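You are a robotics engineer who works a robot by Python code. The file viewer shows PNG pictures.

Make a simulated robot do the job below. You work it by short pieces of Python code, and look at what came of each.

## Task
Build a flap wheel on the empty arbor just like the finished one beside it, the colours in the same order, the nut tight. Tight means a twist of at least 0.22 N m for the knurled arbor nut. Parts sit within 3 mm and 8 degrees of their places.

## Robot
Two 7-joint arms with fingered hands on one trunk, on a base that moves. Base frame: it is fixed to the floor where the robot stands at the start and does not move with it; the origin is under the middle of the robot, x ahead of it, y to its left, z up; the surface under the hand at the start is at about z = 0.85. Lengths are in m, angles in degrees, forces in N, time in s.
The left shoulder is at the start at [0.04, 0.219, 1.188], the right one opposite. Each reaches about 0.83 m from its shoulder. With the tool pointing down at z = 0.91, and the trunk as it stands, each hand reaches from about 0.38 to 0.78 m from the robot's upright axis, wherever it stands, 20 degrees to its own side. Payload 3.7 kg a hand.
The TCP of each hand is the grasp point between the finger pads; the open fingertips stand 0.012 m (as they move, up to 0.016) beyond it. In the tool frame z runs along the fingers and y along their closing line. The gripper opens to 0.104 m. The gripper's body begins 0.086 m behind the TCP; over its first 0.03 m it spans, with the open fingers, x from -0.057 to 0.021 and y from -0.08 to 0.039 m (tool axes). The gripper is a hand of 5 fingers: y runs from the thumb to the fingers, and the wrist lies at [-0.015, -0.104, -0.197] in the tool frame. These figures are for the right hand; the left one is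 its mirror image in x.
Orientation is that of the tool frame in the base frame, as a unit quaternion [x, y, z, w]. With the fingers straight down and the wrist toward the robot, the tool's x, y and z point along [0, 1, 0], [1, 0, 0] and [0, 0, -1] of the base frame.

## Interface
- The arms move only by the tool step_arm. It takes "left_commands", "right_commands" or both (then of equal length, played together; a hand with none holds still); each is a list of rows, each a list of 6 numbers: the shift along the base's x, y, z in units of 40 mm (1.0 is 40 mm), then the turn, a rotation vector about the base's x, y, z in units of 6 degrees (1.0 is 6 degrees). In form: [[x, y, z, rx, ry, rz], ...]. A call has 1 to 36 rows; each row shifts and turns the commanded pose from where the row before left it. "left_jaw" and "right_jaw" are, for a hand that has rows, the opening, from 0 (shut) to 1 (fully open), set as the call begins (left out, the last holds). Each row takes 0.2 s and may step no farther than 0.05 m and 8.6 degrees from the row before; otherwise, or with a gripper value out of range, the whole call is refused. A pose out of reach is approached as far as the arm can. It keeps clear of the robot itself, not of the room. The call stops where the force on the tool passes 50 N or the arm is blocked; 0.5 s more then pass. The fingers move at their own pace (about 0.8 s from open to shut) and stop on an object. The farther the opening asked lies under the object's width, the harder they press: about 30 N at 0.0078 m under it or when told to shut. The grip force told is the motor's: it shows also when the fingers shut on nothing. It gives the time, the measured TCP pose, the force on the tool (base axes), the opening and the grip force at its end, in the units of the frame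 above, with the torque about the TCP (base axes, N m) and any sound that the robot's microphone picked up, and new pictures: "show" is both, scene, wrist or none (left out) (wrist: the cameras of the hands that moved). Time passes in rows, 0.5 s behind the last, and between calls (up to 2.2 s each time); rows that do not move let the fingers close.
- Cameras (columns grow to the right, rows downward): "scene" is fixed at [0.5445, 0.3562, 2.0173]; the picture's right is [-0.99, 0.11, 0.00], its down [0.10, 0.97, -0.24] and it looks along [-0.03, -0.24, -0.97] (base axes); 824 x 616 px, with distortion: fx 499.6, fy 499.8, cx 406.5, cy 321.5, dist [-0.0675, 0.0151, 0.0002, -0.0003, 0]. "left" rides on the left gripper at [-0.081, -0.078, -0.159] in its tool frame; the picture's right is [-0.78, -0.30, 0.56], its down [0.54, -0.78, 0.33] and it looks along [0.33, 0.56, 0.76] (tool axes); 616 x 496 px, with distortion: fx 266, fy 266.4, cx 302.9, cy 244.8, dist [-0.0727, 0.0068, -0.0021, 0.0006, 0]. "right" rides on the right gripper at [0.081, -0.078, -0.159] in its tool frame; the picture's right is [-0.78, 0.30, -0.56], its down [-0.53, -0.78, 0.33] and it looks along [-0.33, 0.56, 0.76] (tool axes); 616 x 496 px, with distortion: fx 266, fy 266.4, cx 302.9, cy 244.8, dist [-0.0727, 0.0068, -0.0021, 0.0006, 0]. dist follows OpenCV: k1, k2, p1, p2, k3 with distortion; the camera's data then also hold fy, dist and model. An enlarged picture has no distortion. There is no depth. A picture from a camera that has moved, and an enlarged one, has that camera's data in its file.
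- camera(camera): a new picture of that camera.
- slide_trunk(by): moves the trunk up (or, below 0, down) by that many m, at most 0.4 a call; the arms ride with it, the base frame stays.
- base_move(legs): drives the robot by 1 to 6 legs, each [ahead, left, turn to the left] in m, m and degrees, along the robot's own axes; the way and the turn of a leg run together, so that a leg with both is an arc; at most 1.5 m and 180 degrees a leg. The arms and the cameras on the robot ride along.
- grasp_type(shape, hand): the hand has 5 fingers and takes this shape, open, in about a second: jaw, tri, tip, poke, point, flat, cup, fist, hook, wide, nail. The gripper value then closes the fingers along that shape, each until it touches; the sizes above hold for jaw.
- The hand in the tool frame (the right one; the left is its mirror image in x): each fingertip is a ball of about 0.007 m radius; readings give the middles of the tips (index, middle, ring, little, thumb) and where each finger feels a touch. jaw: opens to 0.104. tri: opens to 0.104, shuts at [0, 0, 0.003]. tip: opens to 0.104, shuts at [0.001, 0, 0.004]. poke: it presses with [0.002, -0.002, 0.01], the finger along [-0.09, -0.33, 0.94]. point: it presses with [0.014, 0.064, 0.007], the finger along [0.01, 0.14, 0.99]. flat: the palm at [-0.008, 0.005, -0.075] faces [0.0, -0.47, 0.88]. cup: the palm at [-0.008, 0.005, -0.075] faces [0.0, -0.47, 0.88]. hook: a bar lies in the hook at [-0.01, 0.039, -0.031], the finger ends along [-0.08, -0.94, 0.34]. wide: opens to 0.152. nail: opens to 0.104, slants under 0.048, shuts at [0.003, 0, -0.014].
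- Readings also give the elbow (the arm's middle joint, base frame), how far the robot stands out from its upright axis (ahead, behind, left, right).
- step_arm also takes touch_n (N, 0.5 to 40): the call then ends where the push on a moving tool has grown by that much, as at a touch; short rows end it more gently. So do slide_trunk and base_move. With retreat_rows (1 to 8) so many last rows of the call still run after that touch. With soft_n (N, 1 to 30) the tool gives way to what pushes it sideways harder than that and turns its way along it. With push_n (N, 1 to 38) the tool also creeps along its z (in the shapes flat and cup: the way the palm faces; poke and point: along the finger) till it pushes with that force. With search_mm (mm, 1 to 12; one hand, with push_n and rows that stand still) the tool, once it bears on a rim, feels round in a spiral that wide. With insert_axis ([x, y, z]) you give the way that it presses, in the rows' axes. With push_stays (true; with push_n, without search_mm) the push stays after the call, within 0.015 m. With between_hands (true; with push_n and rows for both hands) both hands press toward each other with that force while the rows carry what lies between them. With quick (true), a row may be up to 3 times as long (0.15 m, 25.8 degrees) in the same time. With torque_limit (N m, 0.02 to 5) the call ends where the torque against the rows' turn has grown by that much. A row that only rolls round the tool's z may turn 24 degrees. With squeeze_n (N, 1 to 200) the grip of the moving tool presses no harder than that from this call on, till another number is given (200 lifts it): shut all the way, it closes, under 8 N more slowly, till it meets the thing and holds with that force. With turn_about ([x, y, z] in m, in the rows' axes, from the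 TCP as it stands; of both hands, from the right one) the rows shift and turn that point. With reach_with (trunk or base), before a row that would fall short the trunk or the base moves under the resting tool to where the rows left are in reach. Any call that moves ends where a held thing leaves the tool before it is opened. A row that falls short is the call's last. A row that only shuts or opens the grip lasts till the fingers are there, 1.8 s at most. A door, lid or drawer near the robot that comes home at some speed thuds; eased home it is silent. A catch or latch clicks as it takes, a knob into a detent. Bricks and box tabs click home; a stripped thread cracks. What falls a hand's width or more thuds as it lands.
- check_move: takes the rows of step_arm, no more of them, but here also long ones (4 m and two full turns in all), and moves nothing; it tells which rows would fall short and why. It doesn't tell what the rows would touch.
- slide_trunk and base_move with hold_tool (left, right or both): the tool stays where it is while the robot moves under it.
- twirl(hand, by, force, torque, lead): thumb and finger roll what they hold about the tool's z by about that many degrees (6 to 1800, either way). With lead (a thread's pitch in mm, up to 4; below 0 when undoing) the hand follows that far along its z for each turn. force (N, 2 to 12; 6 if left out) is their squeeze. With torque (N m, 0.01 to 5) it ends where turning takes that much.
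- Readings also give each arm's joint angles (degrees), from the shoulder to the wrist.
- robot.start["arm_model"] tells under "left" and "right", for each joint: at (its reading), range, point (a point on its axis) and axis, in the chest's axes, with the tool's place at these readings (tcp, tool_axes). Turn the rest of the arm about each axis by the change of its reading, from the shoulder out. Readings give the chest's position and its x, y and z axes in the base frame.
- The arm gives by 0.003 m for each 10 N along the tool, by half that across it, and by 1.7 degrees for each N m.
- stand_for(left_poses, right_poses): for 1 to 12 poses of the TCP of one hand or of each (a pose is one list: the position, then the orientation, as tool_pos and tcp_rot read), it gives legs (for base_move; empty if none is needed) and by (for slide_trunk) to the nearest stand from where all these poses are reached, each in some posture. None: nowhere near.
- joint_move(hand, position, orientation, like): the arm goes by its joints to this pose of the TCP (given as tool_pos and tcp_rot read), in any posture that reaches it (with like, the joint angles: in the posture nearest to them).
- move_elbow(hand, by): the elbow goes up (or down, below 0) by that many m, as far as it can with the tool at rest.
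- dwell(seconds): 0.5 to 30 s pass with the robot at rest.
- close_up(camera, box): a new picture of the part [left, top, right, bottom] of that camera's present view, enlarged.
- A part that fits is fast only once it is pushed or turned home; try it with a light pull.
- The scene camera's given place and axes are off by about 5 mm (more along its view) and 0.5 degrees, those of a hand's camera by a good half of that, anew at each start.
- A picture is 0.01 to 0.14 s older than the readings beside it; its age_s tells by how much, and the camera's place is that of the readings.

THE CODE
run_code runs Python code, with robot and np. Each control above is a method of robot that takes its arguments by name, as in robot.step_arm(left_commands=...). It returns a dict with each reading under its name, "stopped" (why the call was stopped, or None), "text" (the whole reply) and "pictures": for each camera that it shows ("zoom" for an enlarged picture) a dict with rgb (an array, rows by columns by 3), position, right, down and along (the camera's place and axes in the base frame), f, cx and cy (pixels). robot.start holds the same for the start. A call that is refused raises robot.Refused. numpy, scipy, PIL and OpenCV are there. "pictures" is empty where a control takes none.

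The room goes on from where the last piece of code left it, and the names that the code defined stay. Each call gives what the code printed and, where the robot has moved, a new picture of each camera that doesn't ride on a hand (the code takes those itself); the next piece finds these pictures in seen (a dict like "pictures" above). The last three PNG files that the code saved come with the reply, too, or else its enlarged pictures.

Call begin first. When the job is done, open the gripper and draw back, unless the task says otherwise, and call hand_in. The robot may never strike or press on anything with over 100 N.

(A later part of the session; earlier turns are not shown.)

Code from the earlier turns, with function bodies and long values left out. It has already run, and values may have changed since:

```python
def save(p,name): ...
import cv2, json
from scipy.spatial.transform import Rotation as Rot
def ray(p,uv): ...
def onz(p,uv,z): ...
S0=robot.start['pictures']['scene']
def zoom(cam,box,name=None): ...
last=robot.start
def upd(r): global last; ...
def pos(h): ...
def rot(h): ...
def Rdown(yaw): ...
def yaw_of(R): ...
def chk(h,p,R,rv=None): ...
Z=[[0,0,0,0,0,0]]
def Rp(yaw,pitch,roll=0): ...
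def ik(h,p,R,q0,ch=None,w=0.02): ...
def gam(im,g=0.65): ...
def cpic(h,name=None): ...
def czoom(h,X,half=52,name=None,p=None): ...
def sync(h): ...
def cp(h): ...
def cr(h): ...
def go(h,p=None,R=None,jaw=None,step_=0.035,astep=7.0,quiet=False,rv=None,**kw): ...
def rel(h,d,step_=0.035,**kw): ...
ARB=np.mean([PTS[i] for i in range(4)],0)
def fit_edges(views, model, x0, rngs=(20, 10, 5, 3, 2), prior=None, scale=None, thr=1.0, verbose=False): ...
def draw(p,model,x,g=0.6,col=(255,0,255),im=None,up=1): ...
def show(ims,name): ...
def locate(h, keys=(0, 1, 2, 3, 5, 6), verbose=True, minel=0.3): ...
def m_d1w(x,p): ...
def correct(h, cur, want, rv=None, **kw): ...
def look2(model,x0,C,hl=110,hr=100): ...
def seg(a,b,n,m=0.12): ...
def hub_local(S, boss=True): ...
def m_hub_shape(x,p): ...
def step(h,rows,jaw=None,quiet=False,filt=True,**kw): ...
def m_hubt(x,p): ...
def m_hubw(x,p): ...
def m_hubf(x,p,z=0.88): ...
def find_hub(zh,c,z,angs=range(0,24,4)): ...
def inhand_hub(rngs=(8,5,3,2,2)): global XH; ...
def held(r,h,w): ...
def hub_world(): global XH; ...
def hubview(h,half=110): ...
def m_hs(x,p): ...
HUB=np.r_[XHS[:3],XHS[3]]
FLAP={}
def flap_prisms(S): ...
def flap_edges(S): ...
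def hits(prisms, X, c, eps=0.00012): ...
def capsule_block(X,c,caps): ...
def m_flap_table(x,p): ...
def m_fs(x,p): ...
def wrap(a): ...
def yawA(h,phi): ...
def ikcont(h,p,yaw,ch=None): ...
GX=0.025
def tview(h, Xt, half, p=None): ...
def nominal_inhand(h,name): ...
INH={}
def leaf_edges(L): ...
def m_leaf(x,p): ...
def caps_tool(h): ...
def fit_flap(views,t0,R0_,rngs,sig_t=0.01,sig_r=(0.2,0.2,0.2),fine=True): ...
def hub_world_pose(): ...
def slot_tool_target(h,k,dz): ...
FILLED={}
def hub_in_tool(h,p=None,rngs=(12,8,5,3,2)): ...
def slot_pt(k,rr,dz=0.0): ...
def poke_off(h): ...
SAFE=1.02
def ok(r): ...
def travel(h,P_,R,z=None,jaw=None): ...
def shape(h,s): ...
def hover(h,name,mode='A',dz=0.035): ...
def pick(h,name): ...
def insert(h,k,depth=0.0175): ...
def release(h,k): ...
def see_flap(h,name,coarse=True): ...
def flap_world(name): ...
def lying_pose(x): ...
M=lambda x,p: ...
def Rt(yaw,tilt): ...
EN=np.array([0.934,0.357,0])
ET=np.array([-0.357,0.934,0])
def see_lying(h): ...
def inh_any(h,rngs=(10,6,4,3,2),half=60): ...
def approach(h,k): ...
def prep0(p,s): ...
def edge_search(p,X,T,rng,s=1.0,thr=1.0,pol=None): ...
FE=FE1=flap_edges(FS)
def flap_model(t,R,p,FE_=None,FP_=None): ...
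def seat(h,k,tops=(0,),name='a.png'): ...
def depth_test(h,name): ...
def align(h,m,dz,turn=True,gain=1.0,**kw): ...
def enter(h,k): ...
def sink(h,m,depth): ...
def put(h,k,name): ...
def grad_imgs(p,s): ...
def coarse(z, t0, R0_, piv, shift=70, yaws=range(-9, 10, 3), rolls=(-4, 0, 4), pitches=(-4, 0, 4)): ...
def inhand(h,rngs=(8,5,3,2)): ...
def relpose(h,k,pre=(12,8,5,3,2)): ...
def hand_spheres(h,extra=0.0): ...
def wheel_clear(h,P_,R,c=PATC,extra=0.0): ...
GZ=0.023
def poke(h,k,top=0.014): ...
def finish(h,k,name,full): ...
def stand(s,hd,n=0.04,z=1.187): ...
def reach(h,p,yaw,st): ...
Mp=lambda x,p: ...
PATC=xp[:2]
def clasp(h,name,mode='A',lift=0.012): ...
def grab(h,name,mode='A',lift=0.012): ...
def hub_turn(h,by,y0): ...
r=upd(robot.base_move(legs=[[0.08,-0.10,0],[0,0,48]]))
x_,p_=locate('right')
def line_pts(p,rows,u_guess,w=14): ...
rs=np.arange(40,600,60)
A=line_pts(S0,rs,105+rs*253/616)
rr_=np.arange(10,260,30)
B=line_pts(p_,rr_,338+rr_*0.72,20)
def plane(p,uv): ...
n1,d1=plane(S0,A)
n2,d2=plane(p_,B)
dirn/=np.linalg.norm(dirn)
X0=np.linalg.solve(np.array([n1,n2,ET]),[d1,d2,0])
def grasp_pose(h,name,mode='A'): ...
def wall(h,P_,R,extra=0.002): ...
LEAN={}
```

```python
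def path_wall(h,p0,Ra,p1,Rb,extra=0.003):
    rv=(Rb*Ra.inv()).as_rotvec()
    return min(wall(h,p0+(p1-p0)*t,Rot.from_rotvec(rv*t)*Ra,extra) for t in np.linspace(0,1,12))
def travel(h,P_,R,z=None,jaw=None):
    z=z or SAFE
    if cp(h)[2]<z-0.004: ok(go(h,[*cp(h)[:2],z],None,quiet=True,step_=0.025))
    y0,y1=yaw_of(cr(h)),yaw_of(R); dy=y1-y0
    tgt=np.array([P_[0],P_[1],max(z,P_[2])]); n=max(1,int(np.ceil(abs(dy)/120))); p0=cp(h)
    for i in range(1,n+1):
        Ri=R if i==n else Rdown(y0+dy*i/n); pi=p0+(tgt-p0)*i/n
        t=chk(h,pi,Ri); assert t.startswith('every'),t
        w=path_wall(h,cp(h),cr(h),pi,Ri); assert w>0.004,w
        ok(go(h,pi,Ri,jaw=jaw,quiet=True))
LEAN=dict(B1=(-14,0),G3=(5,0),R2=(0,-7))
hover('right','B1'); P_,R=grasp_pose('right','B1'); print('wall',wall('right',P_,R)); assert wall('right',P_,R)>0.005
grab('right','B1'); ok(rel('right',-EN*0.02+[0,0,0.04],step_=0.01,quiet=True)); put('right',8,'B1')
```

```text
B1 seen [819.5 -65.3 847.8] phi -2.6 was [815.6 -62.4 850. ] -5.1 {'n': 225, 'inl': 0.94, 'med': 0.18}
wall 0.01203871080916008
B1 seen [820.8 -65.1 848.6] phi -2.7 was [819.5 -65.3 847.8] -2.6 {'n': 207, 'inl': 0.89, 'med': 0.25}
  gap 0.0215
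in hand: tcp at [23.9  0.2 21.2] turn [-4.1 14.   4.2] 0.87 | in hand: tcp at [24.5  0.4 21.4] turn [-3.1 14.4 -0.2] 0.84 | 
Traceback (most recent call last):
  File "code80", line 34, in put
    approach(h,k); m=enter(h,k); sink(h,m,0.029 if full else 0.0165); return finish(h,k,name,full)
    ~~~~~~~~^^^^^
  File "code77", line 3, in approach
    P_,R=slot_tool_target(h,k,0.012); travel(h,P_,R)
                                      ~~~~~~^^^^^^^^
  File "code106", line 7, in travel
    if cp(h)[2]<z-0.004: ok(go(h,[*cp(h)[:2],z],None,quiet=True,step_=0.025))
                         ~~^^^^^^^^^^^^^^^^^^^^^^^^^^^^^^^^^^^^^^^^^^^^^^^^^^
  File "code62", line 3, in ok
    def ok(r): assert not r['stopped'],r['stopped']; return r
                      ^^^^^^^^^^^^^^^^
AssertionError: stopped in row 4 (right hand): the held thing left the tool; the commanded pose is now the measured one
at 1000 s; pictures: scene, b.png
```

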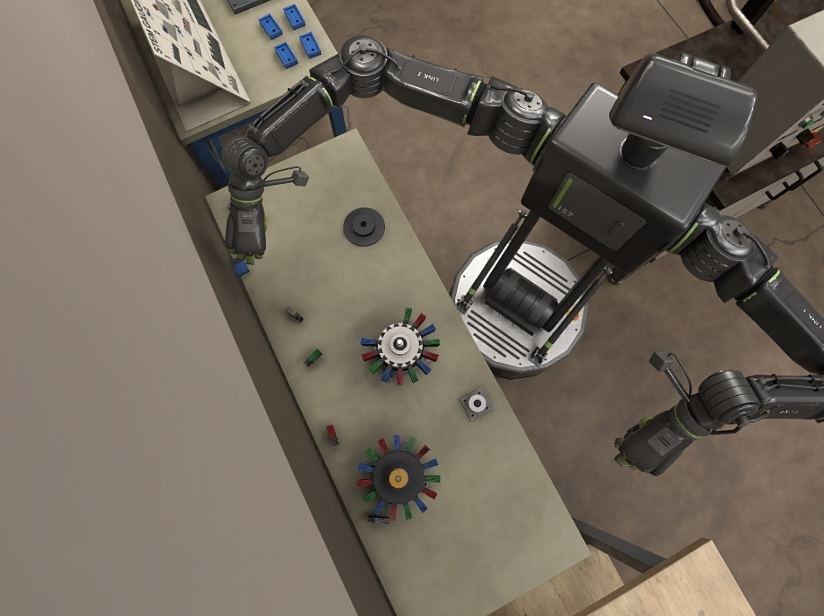

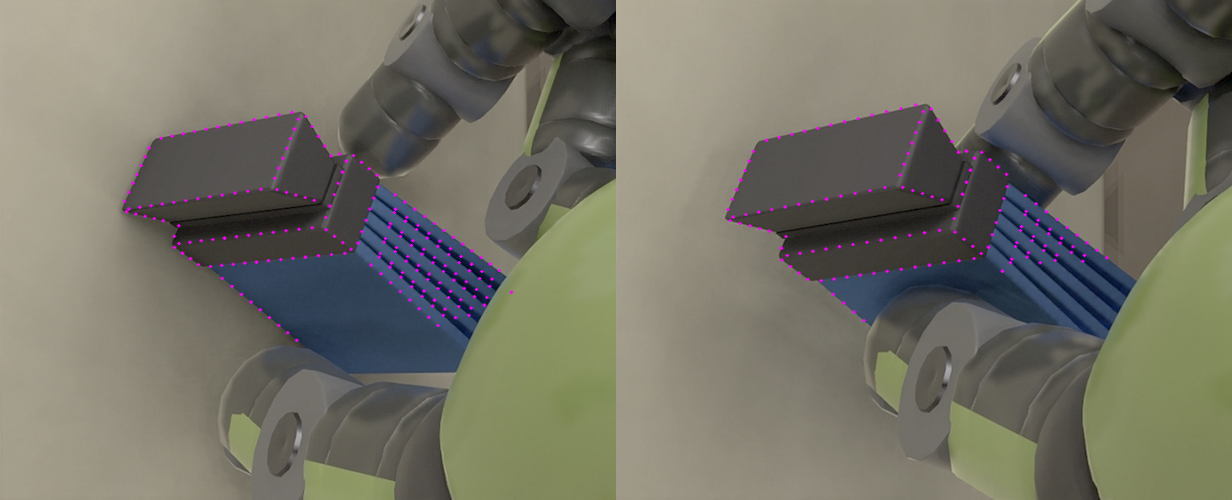

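```python
INH['right']=None; print(last['right_fingertips'],last['right_width'],[l for l in last['text'].split('\n') if 'ound' in l])
step('right',Z*4,jaw=0.3)
ok(go('right',[0.74,-0.15,1.02],Rp(30,12),quiet=True))
zs=zoom('scene',[200,230,300,305],'a.png')
p=cpic('right','b.png'); X=onz(S0,(240,268),0.856)+[0.003,0.003,0]; print(X,X@EN)
zq=czoom('right',X,52,'c.png',p)
```

```text
[[0.0021, 0.0049, 0.005], [-0.0081, -0.0034, -0.047], [-0.0247, -0.0059, -0.0564], [-0.0357, -0.0087, -0.0617], [0.0004, -0.0071, 0.0036]] 0.0002 []
t=1001.6 right pos [ 0.8254 -0.0717  1.0212] yaw 87.7 z [ 0.238 -0.009 -0.971] F [-0.6, 0.0, -0.1] M [0.01, 0.0, -0.01] w 0.0317 ff 0.1 stop: None
[ 0.9133 -0.104   0.856 ] 0.815893080710326
at 1004 s; pictures: scene, a.png, b.png, c.png
```

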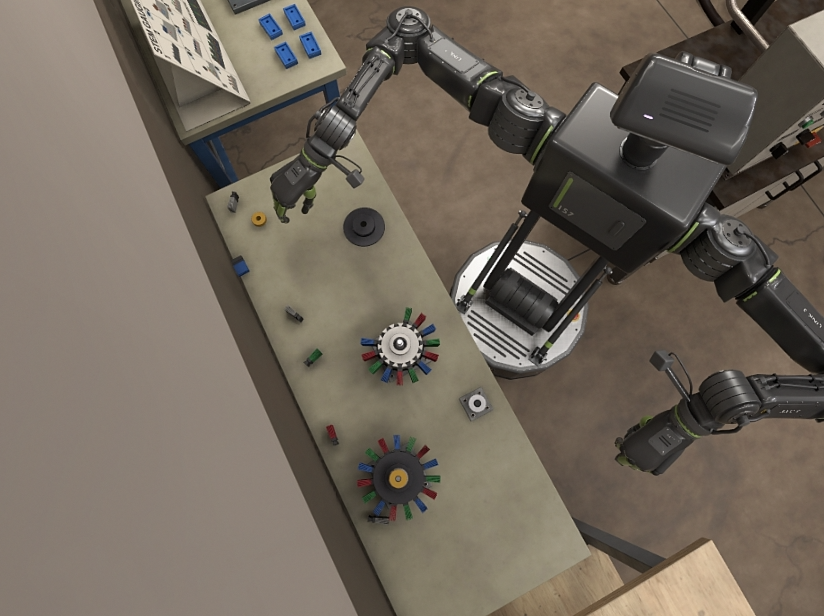

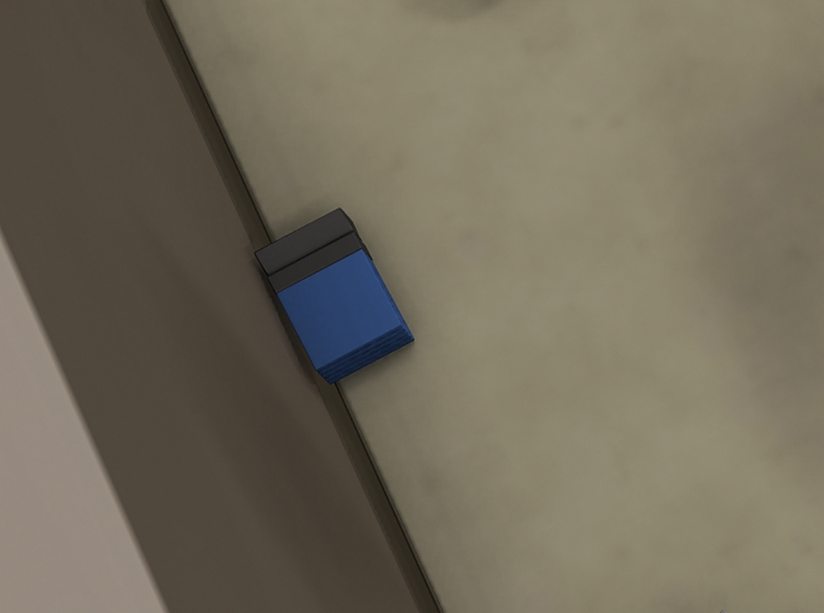

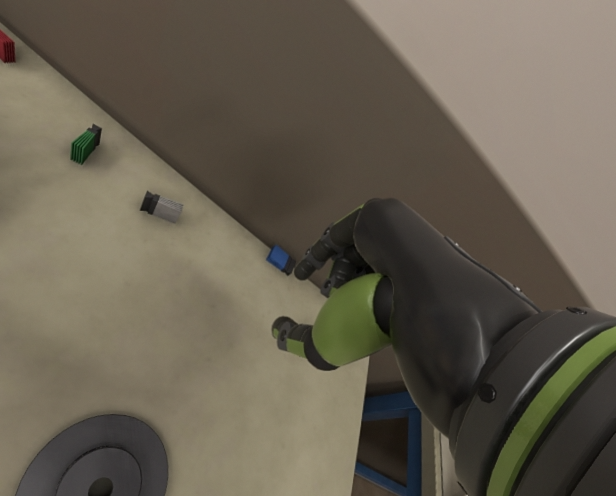

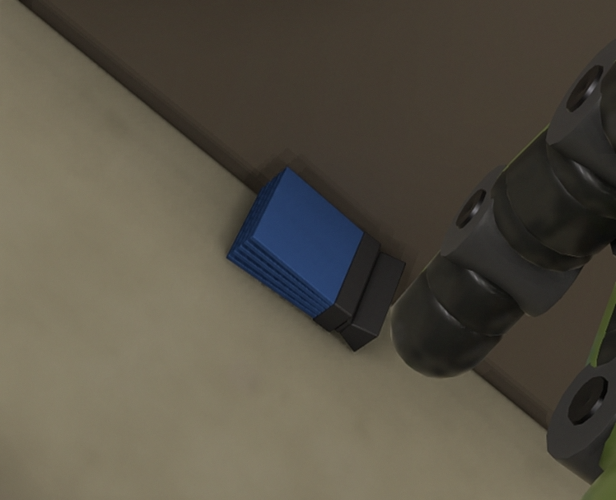

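```python
A,B=onz(zs,(297,229),0.860)+[0.003,0.003,0],onz(zs,(360,347),0.862)+[0.003,0.003,0]; ph=np.arctan2(*(B-A)[1::-1]); print(A,B,np.degrees(ph))
A2,B2=onz(zq,(388,297),0.860),onz(zq,(270,203),0.862); print(A2,B2)
M=lambda x,p: flap_model(*lying_pose(x),p,FE1)
LY,info=fit_edges([zq],M,[A2[0],A2[1],ph],rngs=(16,10,6,4,3,2),scale=[0.001,0.001,0.03]); print(LY[:2],np.degrees(LY[2]),info); show([draw(zq,M,LY)],'a.png')
ax=np.array([np.cos(LY[2]),np.sin(LY[2]),0]); MID=np.array([LY[0],LY[1],0.849])+ax*0.0225; print(MID,MID@EN)
shape('right','poke'); R=Rp(21,36)
ok(go('right',[0.80,-0.13,0.95],R,quiet=True)); print(last['right_fingertips'])
tipc=np.array(last['right_fingertips'][0]); PT=MID-EN*0.002+[0,0,0.012+0.007]-R.apply(tipc); print(PT,chk('right',PT,R))
```

```text
[ 0.9223 -0.1306  0.86  ] [ 0.9035 -0.0896  0.862 ] 114.54354180672149
[ 0.9239 -0.1277  0.86  ] [ 0.9057 -0.0885  0.862 ]
[ 0.9247 -0.1284] 114.74199636971484 {'n': 152, 'inl': 0.91, 'med': 0.31}
[ 0.9153 -0.108   0.849 ] 0.8163127966251259
[[0.0031, 0.0006, 0.0029], [-0.009, -0.0046, -0.0469], [-0.0253, -0.0075, -0.0551], [-0.0381, -0.009, -0.0611], [0.0059, -0.0028, -0.041]]
[ 0.9125 -0.1123  0.87  ] every row is in reach
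right fingertips at the last pose, as now bent (base frame): [[0.915, -0.109, 0.87], [0.888, -0.132, 0.908], [0.887, -0.149, 0.912], [0.887, -0.163, 0.916], [0.887, -0.116, 0.903]]
at 1007 s; pictures: scene, a.png
```

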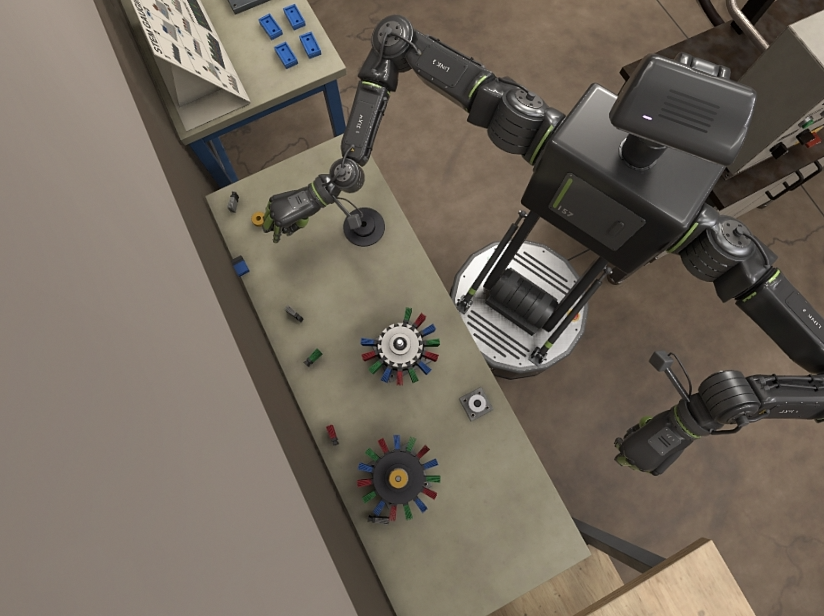

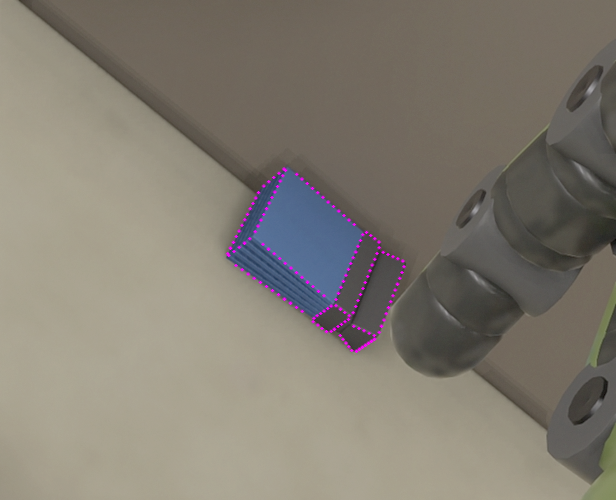

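```python
PT=PT-EN*0.001
ok(go('right',PT-EN*0.03+[0,0,0.03],R,step_=0.02,quiet=True))
ok(go('right',PT+[0,0,0.012],R,step_=0.005,touch_n=3,quiet=True))
r=rel('right',[0,0,-0.02],step_=0.001,touch_n=2.5,filt=False); print(r.get('right_touch'))
rows=[[*(-EN*0.003/0.04),0,0,0]]*10
r=step('right',rows,push_n=3,insert_axis=[0,0,-1]); print(r.get('right_touch'))
zoom('scene',[200,230,300,305],'a.png'); tview('right',np.array([0,0,0.015]),80)
show([gam(tview('right',np.array([0,0,0.015]),80)['rgb'])],'b.png')
```

```text
t=1014.4 right pos [ 0.9119 -0.1123  0.8694] yaw 20.9 z [ 0.548  0.212 -0.809] F [0.0, 0.7, 0.8] M [0.02, 0.0, -0.01] w 0.0 ff 0.1 stop: stopped in row 17 (right hand): the force on the tool changed by as much as was asked; the commanded pose now lies on the row's line, as far along as the tool got
[[0.0018, -0.0025, 0.0069], None, None, None, None]
t=1016.9 right pos [ 0.8844 -0.1244  0.8678] yaw 20.9 z [ 0.552  0.211 -0.807] F [-1.0, -0.1, 3.0] M [0.0, -0.01, 0.0] w 0.0 ff 0.0 stop: None
[[0.0037, -0.0033, 0.0071], None, None, None, None]
at 1017 s; pictures: scene, a.png, b.png
```

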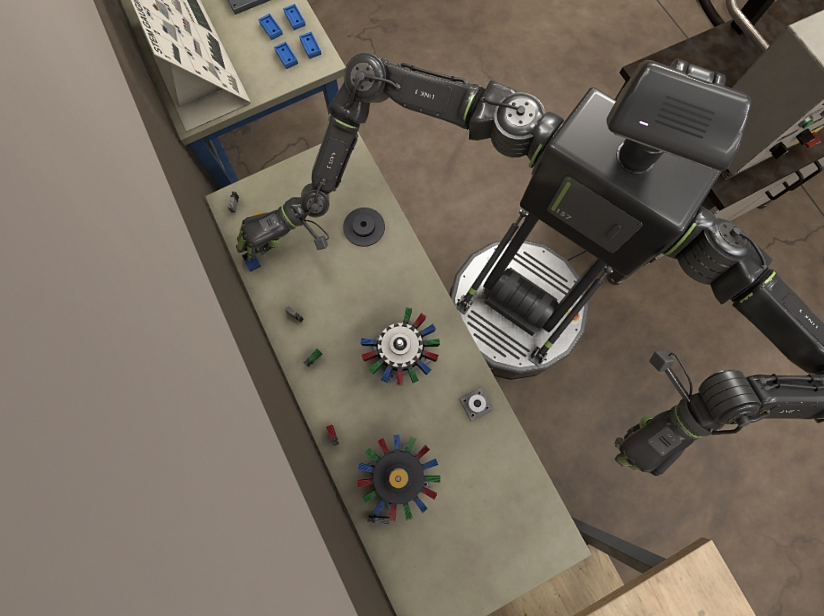

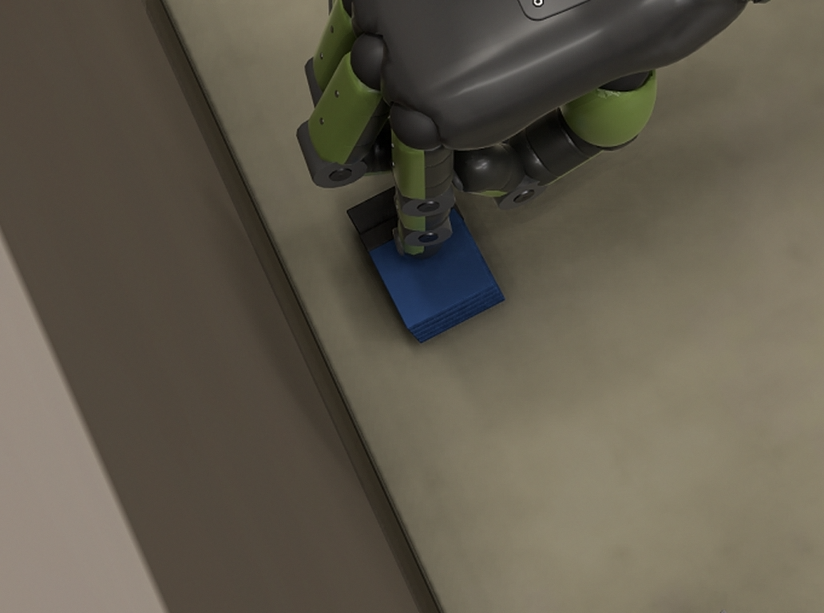

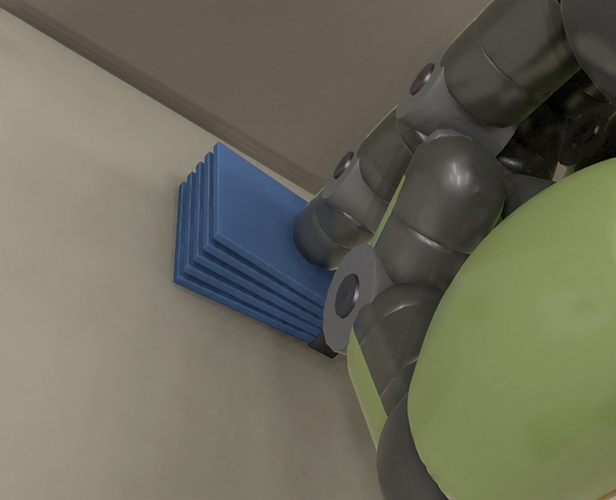

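```python
for tgt in ([0.62,-0.05],[0.65,-0.06],[0.68,-0.07]):
    t=chk('right',[*tgt,0.868],cr('right')); print(tgt,t.split('\n')[0])
    if t.startswith('every'): break
d=np.array([*tgt,0])-[*cp('right')[:2],0]; n=int(np.ceil(np.linalg.norm(d)/0.005))
for i in range(0,n,18):
    r=step('right',[[*(d/n/0.04),0,0,0]]*min(18,n-i),push_n=3,insert_axis=[0,0,-1]); ok(r)
ok(rel('right',[0,0,0.05],step_=0.01,quiet=True))
zoom('scene',[300,240,400,315],'a.png');
```

```text
[0.62, -0.05] every row is in reach
t=1021.0 right pos [ 0.797  -0.0994  0.8678] yaw 20.9 z [ 0.549  0.211 -0.809] F [0.6, -0.6, 2.0] M [0.01, 0.0, -0.01] w 0.0 ff 0.1 stop: None
t=1025.1 right pos [ 0.7109 -0.0736  0.8694] yaw 20.9 z [ 0.55   0.212 -0.808] F [0.3, 0.1, 4.5] M [0.01, -0.01, 0.03] w 0.0 ff 0.0 stop: None
t=1029.2 right pos [ 0.6242 -0.0493  0.8685] yaw 20.9 z [ 0.55   0.212 -0.808] F [0.1, 0.9, 3.1] M [0.0, -0.04, 0.0] w 0.0 ff 0.2 stop: None
t=1029.8 right pos [ 0.618  -0.0471  0.8698] yaw 20.8 z [ 0.551  0.209 -0.808] F [0.8, 0.0, 2.4] M [0.03, -0.01, 0.01] w 0.0 ff 0.0 stop: None
at 1032 s; pictures: scene, a.png
```

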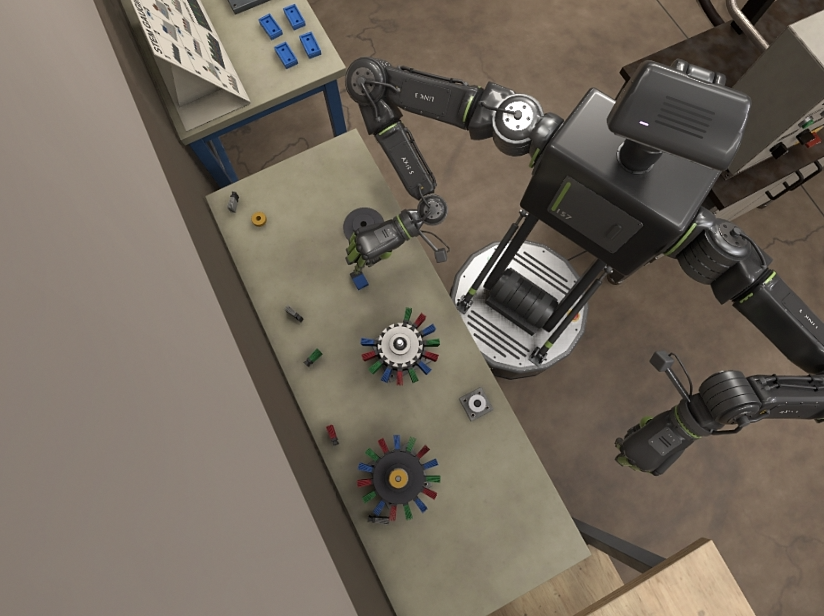

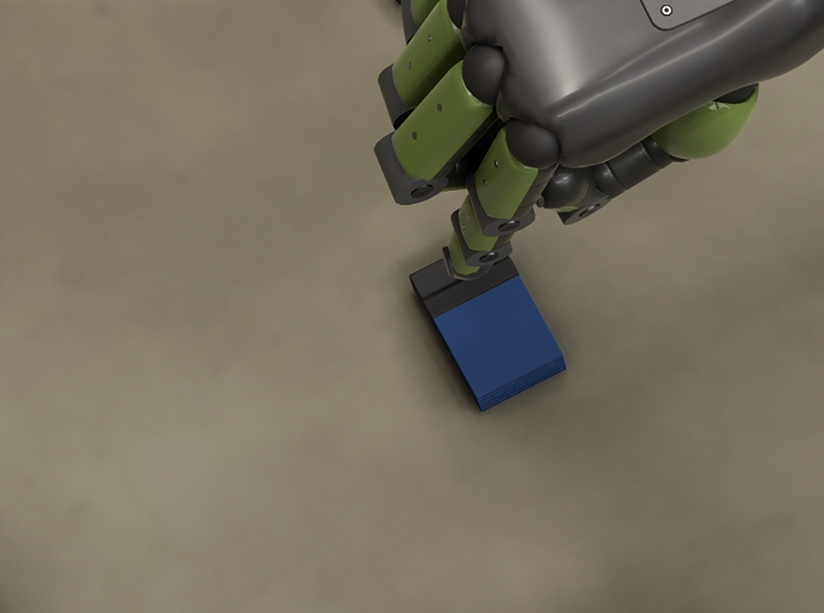

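```python
GRIP='tri'; GX=0.028; SQ=8
def hover(h,name,mode='A',dz=0.035):
    if last[h+'_shape']!=GRIP:
        if cp(h)[2]<SAFE-0.004: ok(go(h,[*cp(h)[:2],SAFE],None,quiet=True))
        shape(h,GRIP)
    INH[h]=None; P_,R=grasp_pose(h,name,mode); step(h,Z*3,jaw=0.28,quiet=True); travel(h,P_,R)
    t=chk(h,P_,R); assert t.startswith('every'),t
    ok(go(h,P_+[0,0,dz+0.03],R,quiet=True,step_=0.025)); ok(go(h,P_+[0,0,dz],R,quiet=True,step_=0.01,touch_n=4))
    info,im=see_flap(h,name); show([im],'b.png'); assert info['inl']>0.55
def clasp(h,name,mode='A',lift=0.008):
    for it in range(2):
        info,im0=see_flap(h,name,True); assert info['inl']>0.55
        P2,R2=grasp_pose(h,name,mode); d=P2-cp(h)
        if abs(cr(h).inv().apply(d)[1])>0.001 or np.linalg.norm(d)>0.0015: go(h,P2,R2,quiet=True,filt=False)
        else: break
    r=step(h,Z*9,jaw=0.0,squeeze_n=SQ,quiet=True); INH[h]=nominal_inhand(h,name)
    ft=np.array(r[h+'_fingertips']); gap=ft[0,1]-ft[4,1]; print('  gap',round(gap,4),r.get(h+'_touch')); assert 0.016<gap<0.028,gap
    ok(rel(h,[0,0,lift],step_=0.004,quiet=True))
    info,im=inhand(h); assert info['inl']>0.55
    t,R=INH[h]; z0=R.inv().apply(-t)
    upd(robot.dwell(seconds=3)); info,im=inhand(h); show([im0,im],'b.png'); t,R=INH[h]; z1=R.inv().apply(-t); print()
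    assert info['inl']>0.55 and z1[2]<0.0256 and z1[2]-z0[2]<0.0008
def grab(h,name,mode='A',lift=0.008):
    P_,R=grasp_pose(h,name,mode)
    ok(go(h,P_+[0,0,0.02],R,quiet=True,jaw=0.24,filt=False))
    ok(go(h,P_,R,step_=0.005,quiet=True,filt=False,touch_n=3)); clasp(h,name,mode,lift)
ok(go('right',[0.64,-0.04,SAFE],Rdown(15),quiet=True))
hover('right','G3'); P_,R=grasp_pose('right','G3'); print('wall',wall('right',P_,R))
grab('right','G3')
for d in (-EN*0.02,ET*-0.02,ET*0.02,EN*0.01,-EN*0.01):
    ok(rel('right',d,step_=0.025,quiet=True)); inhand('right'); print(last['right_fingertips'][0],last['right_fingertips'][1],last['right_fingertips'][4],last['right_finger_force'])
```

```text
G3 seen [761.5 157.8 848.7] phi -139.6 was [759.1 157.3 850. ] -136.5 {'n': 217, 'inl': 0.9, 'med': 0.15}
wall 0.02165751265667004
G3 seen [762.3 156.1 847.8] phi -139.6 was [761.5 157.8 848.7] -139.6 {'n': 216, 'inl': 0.84, 'med': 0.14}
G3 seen [762.1 157.  848.2] phi -139.7 was [762.3 156.1 847.8] -139.6 {'n': 210, 'inl': 0.85, 'med': 0.15}
  gap 0.0212 [[0.0087, 0.004, 0.0033], [-0.009, 0.0054, 0.0035], None, None, [0.0004, -0.0057, 0.0032]]
in hand: tcp at [28.5 -0.2 23.3] turn [-1.5 -4.2  1.2] 0.86 | in hand: tcp at [27.9  0.2 22.9] turn [-1.5 -3.1  1.7] 0.86 | 
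in hand: tcp at [28.   0.2 22.8] turn [-1.5 -3.1  1.6] 0.85 | [0.0081, 0.0087, 0.0044] [-0.0094, 0.0113, 0.0043] [-0.0004, -0.0126, 0.0031] 8.0
in hand: tcp at [28.2  0.  22.9] turn [-1.  -4.9  1.7] 0.85 | [0.0082, 0.0088, 0.0049] [-0.0088, 0.0114, 0.0028] [-0.0004, -0.0126, 0.0031] 7.6
in hand: tcp at [28.2 -0.  23. ] turn [-1.  -4.8  1.8] 0.82 | [0.0082, 0.0088, 0.0049] [-0.0088, 0.0114, 0.0028] [-0.0004, -0.0126, 0.0031] 8.0
in hand: tcp at [28.2 -0.  23. ] turn [-1.  -4.8  1.8] 0.84 | [0.0082, 0.0088, 0.0049] [-0.0088, 0.0114, 0.0028] [-0.0004, -0.0126, 0.0031] 7.7
in hand: tcp at [28.2 -0.  23. ] turn [-1.  -4.8  1.8] 0.84 | [0.0082, 0.0088, 0.0049] [-0.0088, 0.0114, 0.0028] [-0.0004, -0.0126, 0.0031] 7.6
at 1055 s; pictures: scene, b.png
```

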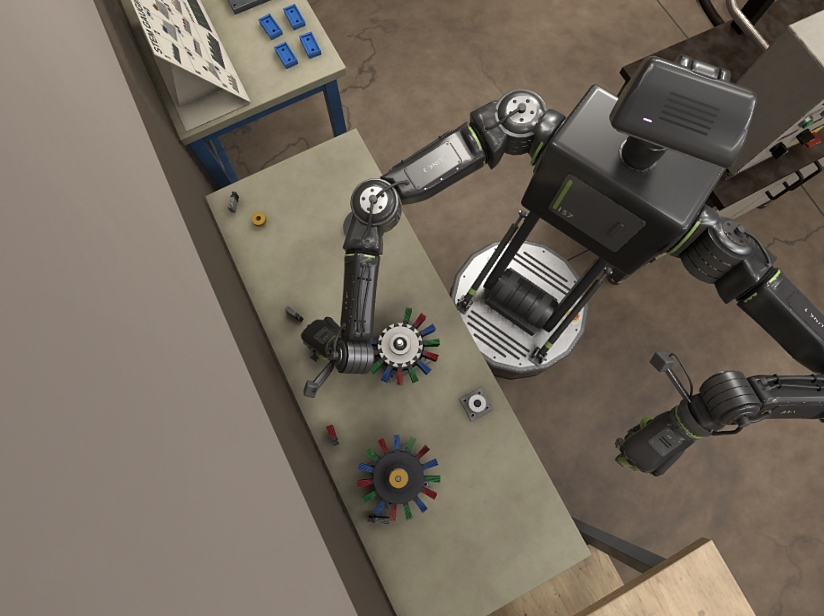

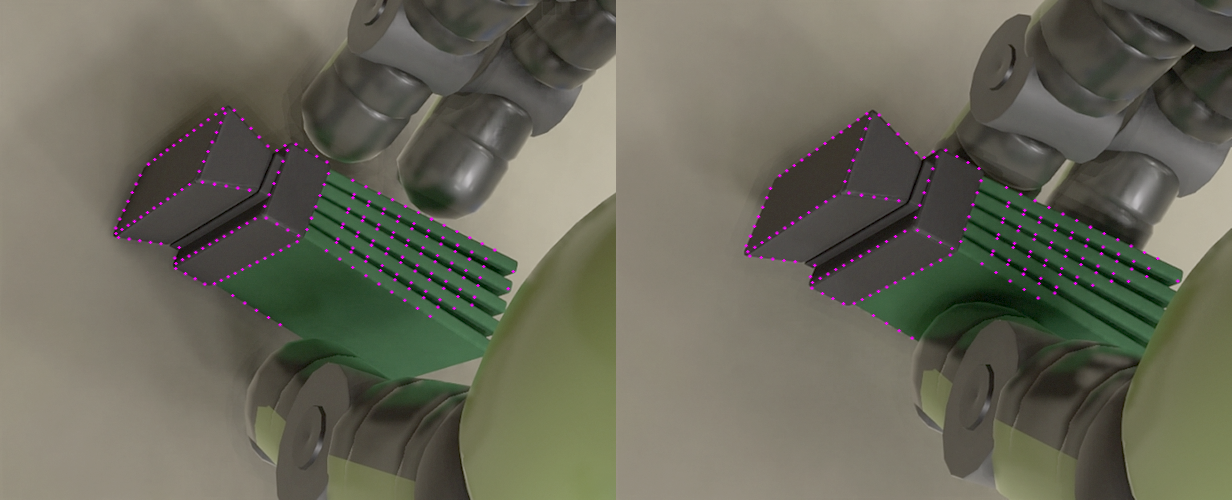

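```python
import inspect
print(FILLED, HUB, INH['right'], pos('right'))
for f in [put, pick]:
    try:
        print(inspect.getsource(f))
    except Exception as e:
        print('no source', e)
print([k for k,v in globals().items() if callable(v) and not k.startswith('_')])
```

```text
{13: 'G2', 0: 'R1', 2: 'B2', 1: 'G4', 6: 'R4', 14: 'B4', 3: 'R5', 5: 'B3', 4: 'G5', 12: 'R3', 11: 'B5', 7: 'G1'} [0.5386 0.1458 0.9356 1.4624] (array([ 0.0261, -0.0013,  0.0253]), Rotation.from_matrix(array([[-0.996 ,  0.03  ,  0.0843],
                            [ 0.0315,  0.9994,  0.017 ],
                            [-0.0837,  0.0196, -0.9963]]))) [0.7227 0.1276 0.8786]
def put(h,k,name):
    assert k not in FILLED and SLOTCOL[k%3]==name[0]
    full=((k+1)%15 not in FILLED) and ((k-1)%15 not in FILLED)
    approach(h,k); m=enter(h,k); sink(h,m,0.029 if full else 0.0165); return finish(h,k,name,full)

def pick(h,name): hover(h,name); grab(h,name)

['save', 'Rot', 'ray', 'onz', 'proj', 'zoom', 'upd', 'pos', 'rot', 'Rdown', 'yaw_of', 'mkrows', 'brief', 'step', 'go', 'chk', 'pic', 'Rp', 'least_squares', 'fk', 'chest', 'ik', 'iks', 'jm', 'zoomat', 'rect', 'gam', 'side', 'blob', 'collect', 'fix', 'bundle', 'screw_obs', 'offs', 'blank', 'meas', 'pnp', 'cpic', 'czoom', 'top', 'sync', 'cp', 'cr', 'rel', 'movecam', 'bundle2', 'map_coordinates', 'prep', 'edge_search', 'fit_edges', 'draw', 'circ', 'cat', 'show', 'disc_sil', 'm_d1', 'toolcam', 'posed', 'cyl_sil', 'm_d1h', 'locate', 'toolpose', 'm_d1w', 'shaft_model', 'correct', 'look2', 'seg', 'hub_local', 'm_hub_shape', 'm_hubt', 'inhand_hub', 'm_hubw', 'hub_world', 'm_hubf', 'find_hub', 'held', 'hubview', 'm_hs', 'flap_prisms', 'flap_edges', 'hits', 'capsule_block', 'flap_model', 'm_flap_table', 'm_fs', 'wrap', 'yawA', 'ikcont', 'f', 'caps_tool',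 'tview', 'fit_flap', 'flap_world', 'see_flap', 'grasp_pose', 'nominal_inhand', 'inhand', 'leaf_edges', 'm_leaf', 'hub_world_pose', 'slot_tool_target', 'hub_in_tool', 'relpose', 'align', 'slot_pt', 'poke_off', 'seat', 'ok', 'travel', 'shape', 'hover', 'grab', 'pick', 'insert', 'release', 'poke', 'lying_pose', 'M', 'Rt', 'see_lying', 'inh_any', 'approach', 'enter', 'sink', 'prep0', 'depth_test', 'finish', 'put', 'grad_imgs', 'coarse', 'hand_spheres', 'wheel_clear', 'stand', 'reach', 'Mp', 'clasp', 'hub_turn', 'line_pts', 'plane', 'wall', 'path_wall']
at 1055 s; pictures: none, as the robot has not moved
```

```python
e=put('right',10,'G3'); print(e, FILLED)
```

```text
in hand: tcp at [28.7  0.7 21.5] turn [-0.8 -5.5  1.3] 0.89 | root [ 0.8   0.36 12.9 ] turn [ 0.  -0.8 -0.5] hub 83.9 0.99
in hand: tcp at [28.7  0.7 21.4] turn [-0.9 -5.4  1.4] 0.85 | root [-0.23  0.09  4.12] turn [ 0.  -0.7 -0.4] hub 83.8 1.0
in hand: tcp at [28.5  0.2 22. ] turn [-2.  -3.6  2.7] 0.87 | root [-0.33 -0.22  2.27] turn [-1.   1.1  0.9] hub 83.8 1.0
in hand: tcp at [28.6  0.4 22.2] turn [-0.1 -5.7  1.2] 0.8 | root [-0.4   0.86 -7.17] turn [ 0.7 -1.  -0.7] hub 83.8 1.0
t=1067.5 right pos [0.5966 0.1042 0.9417] yaw 52.0 z [-0.06   0.059 -0.996] F [0.6, -0.6, -0.2] M [-0.01, 0.03, 0.05] w 0.0084 ff 7.7 stop: None
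  tip [0.0024 0.0007 0.0034] [45.7  0.7  8.3] True
  seat: root top [ 1.17 -0.02  0.31] turn [-0.   5.4  0. ] {'n': 193, 'inl': 0.97, 'med': 0.12} hub 83.3
[ 0.0012 -0.      0.0003] {13: 'G2', 0: 'R1', 2: 'B2', 1: 'G4', 6: 'R4', 14: 'B4', 3: 'R5', 5: 'B3', 4: 'G5', 12: 'R3', 11: 'B5', 7: 'G1', 10: 'G3'}
at 1082 s; pictures: scene, a.png
```

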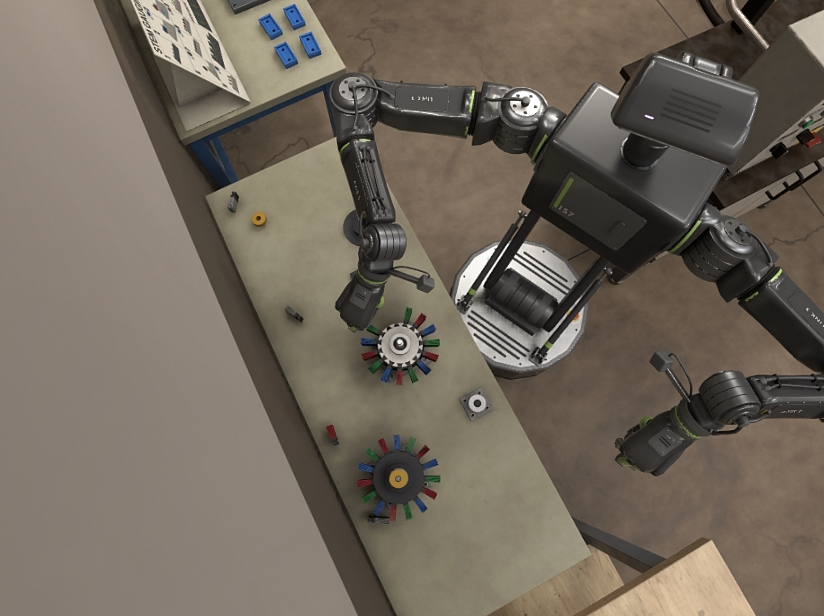

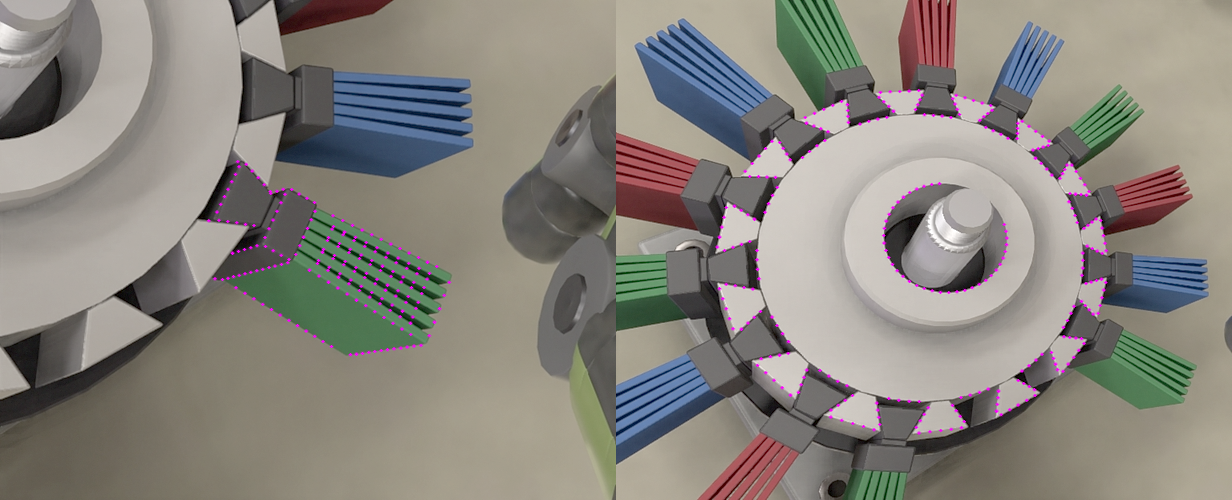

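```python
print(FLAP['R2'], LEAN.get('R2'))
P_,R=grasp_pose('right','R2'); print(P_, yaw_of(R), wall('right',P_,R) if 'P_' in globals() else None)
```

```text
[ 0.702   0.3448  0.85   -1.2759] (0, -7)
[0.7098 0.3179 0.873 ] 16.89709157322002 0.010231069110579805
at 1082 s; pictures: none, as the robot has not moved
```

```python
hover('right','R2'); print(FLAP['R2']); P_,R=grasp_pose('right','R2'); print(P_, wall('right',P_,R))
```

```text
R2 seen [704.6 344.6 848.1] phi -73.0 was [702.  344.8 850. ] -73.1 {'n': 214, 'inl': 0.9, 'med': 0.2}
[ 0.7046  0.3446  0.8481 -1.2742]
[0.7124 0.3177 0.871 ] 0.007890937617063942
at 1091 s; pictures: scene, b.png
```

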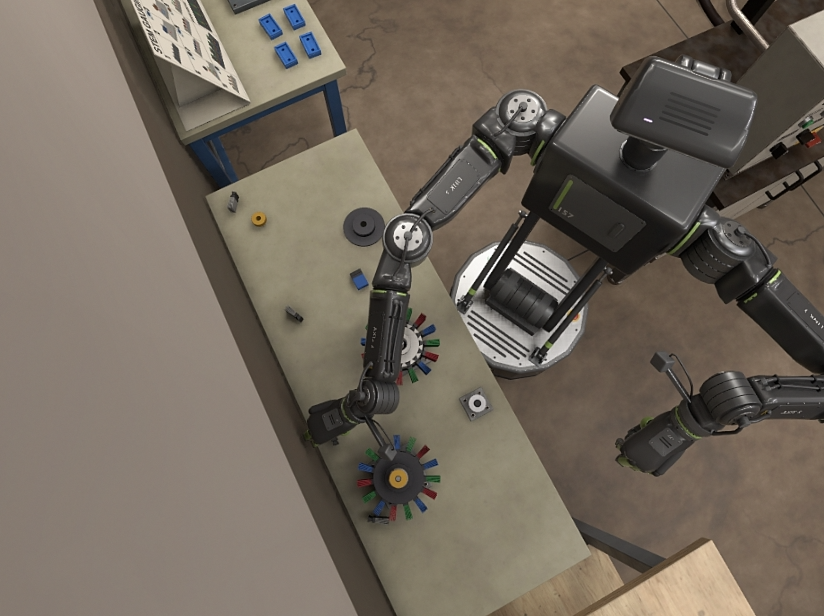

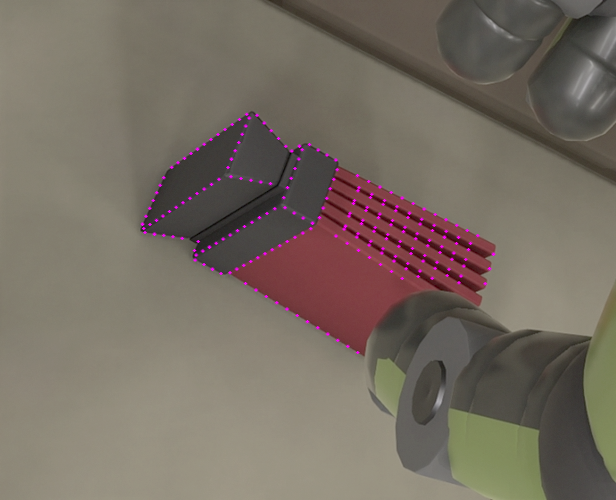

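```python
grab('right','R2')
```

```text
R2 seen [704.9 344.5 846.9] phi -73.5 was [704.6 344.6 848.1] -73.0 {'n': 215, 'inl': 0.9, 'med': 0.18}
  gap 0.0227 [[0.0086, 0.0048, 0.0032], [-0.0089, 0.006, 0.0026], None, None, [0.0008, -0.0063, 0.0026]]
in hand: tcp at [27.5 -0.3 23.7] turn [-4.6  0.3 -1.4] 0.85 | in hand: tcp at [27.5 -0.3 23.7] turn [-4.6  0.3 -1.3] 0.87 |
at 1100 s; pictures: scene, b.png
```

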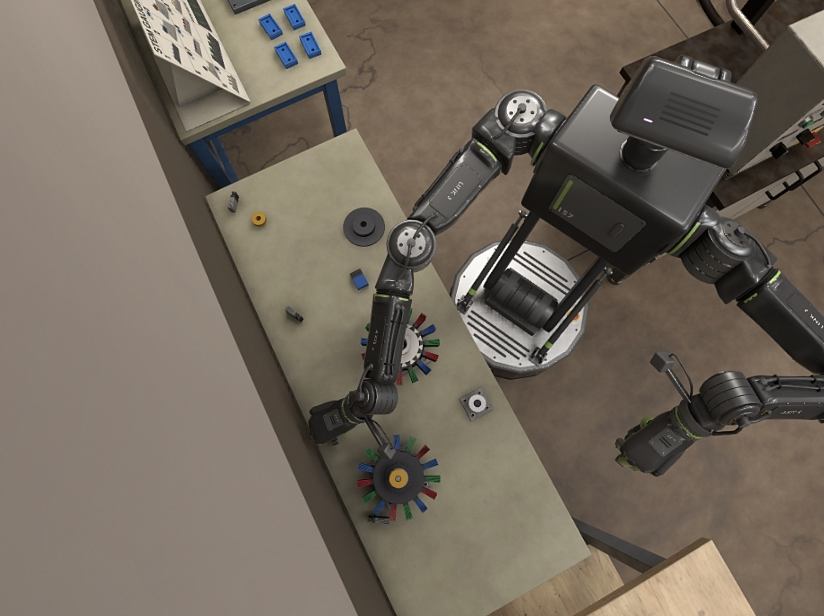

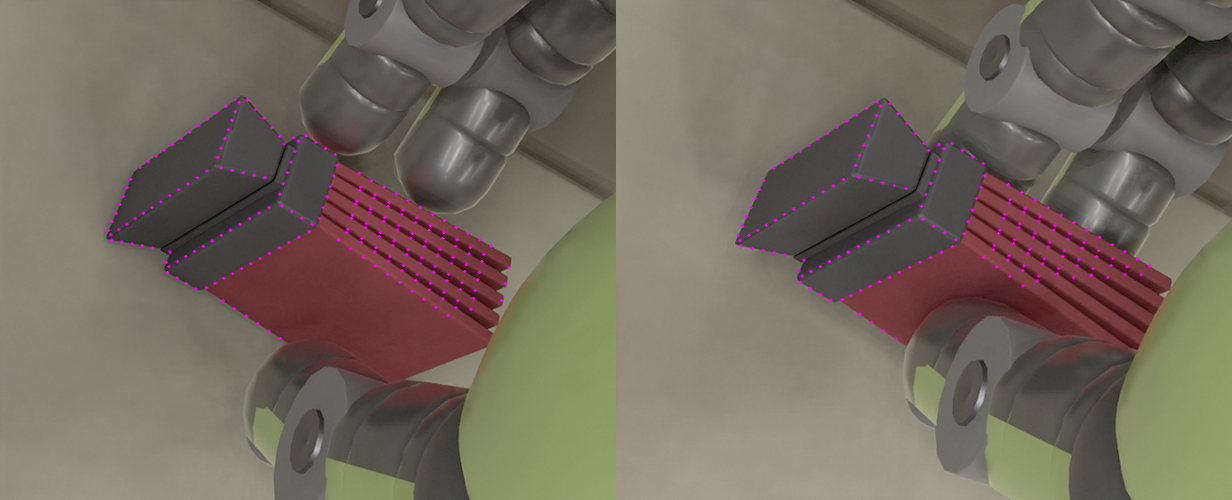

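```python
ok(rel('right',-EN*0.015+np.array([0,0,0.01]),quiet=True,step_=0.008))
e=put('right',9,'R2'); print(e, FILLED)
```

```text
in hand: tcp at [27.5 -0.4 23.7] turn [-4.4  0.3 -1.4] 0.84 | root [ 0.88  1.26 12.22] turn [ 0.3 -0.1 -0. ] hub 83.3 1.0
in hand: tcp at [27.6 -0.3 23.5] turn [-4.3  0.2 -1.4] 0.88 | root [-2.17 -0.42  2.1 ] turn [ 0.4 -0.2  0. ] hub 83.2 1.0
in hand: tcp at [27.5 -0.4 23.7] turn [-4.3  0.4 -1.2] 0.87 | root [1.09 0.53 1.9 ] turn [ 0.4 -0.   0.1] hub 83.3 1.0
in hand: tcp at [27.6 -0.4 23.6] turn [-4.3  0.3 -1.3] 0.85 | root [-0.31  0.41  1.87] turn [ 0.4 -0.1  0.1] hub 83.2 0.99
in hand: tcp at [27.5 -0.4 23.6] turn [-4.3  0.4 -1.3] 0.85 | root [-0.24  0.43  1.89] turn [ 0.4 -0.1  0.1] hub 83.2 0.99
in hand: tcp at [27.6 -0.3 23.6] turn [-4.3  0.3 -1.3] 0.85 | root [-0.26  0.39  1.92] turn [ 0.4 -0.1  0. ] hub 83.2 1.0
in hand: tcp at [27.6 -0.3 23.4] turn [-4.3  0.2 -1.4] 0.86 | root [-0.08  0.53  2.87] turn [ 0.4 -0.2 -0.1] hub 83.3 1.0
in hand: tcp at [27.5 -0.5 23.9] turn [-4.   0.2 -1.4] 0.85 | root [ 0.03  0.38 -5.15] turn [ 0.7 -0.2 -0. ] hub 83.2 1.0
t=1113.5 right pos [0.5715 0.0845 0.941 ] yaw 30.6 z [ 0.072  0.037 -0.997] F [-0.1, 0.2, -0.3] M [-0.01, -0.01, -0.03] w 0.0082 ff 7.8 stop: None
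  tip [0.002  0.0011 0.0034] [44.8 -2.5  8.5] True
  seat: root top [ 2.45 -2.17  0.73] turn [4.1 8.8 4.4] {'n': 194, 'inl': 0.31, 'med': 0.58} hub 83.2
  tip [ 0.003  -0.0017  0.0035] [48.2  1.9  8.9] True
  seat: root top [ 1.22  0.05 -0.02] turn [ 0.4  5.3 -0.4] {'n': 193, 'inl': 0.96, 'med': 0.13} hub 83.0
[ 0.0012  0.0001 -0.    ] {13: 'G2', 0: 'R1', 2: 'B2', 1: 'G4', 6: 'R4', 14: 'B4', 3: 'R5', 5: 'B3', 4: 'G5', 12: 'R3', 11: 'B5', 7: 'G1', 10: 'G3', 9: 'R2'}
at 1134 s; pictures: scene, a.png
```

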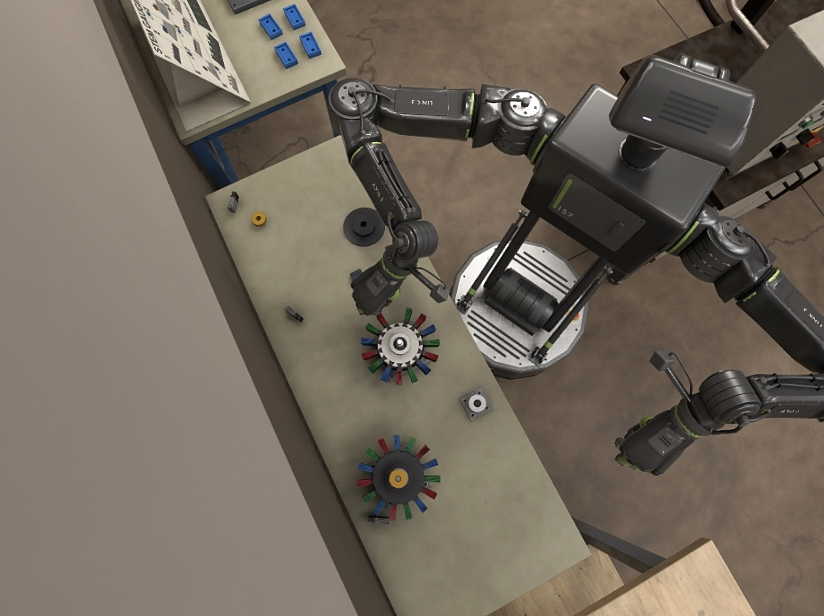

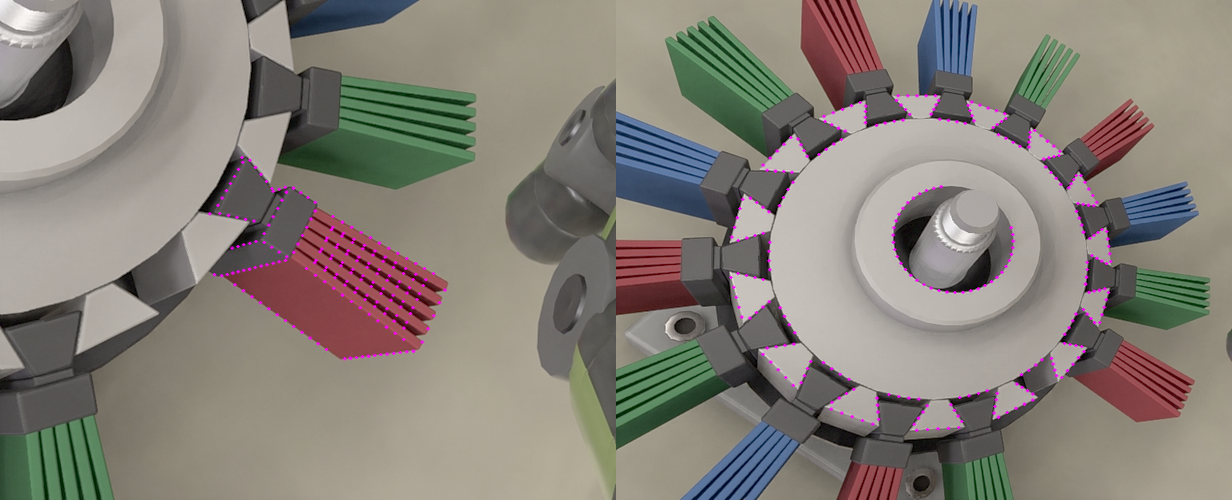

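```python
ok(go('right',[*cp('right')[:2],1.10],None,quiet=True,step_=0.025))
print({k:v for k,v in last.items() if 'base' in k or 'trunk' in k or 'chest' in k})
print(LY, MID)
```

```text
{'trunk travel left (down, up)': [-0.42, 0.051], 'chest position': [0.0793, -0.0995, 1.181], 'chest axes': [[0.6727, 0.7399, -0.0014], [-0.7399, 0.6727, -0.0004], [0.0006, 0.0013, 1.0]]}
[ 0.9247 -0.1284  2.0026] [ 0.9153 -0.108   0.849 ]
at 1135 s; pictures: scene
```

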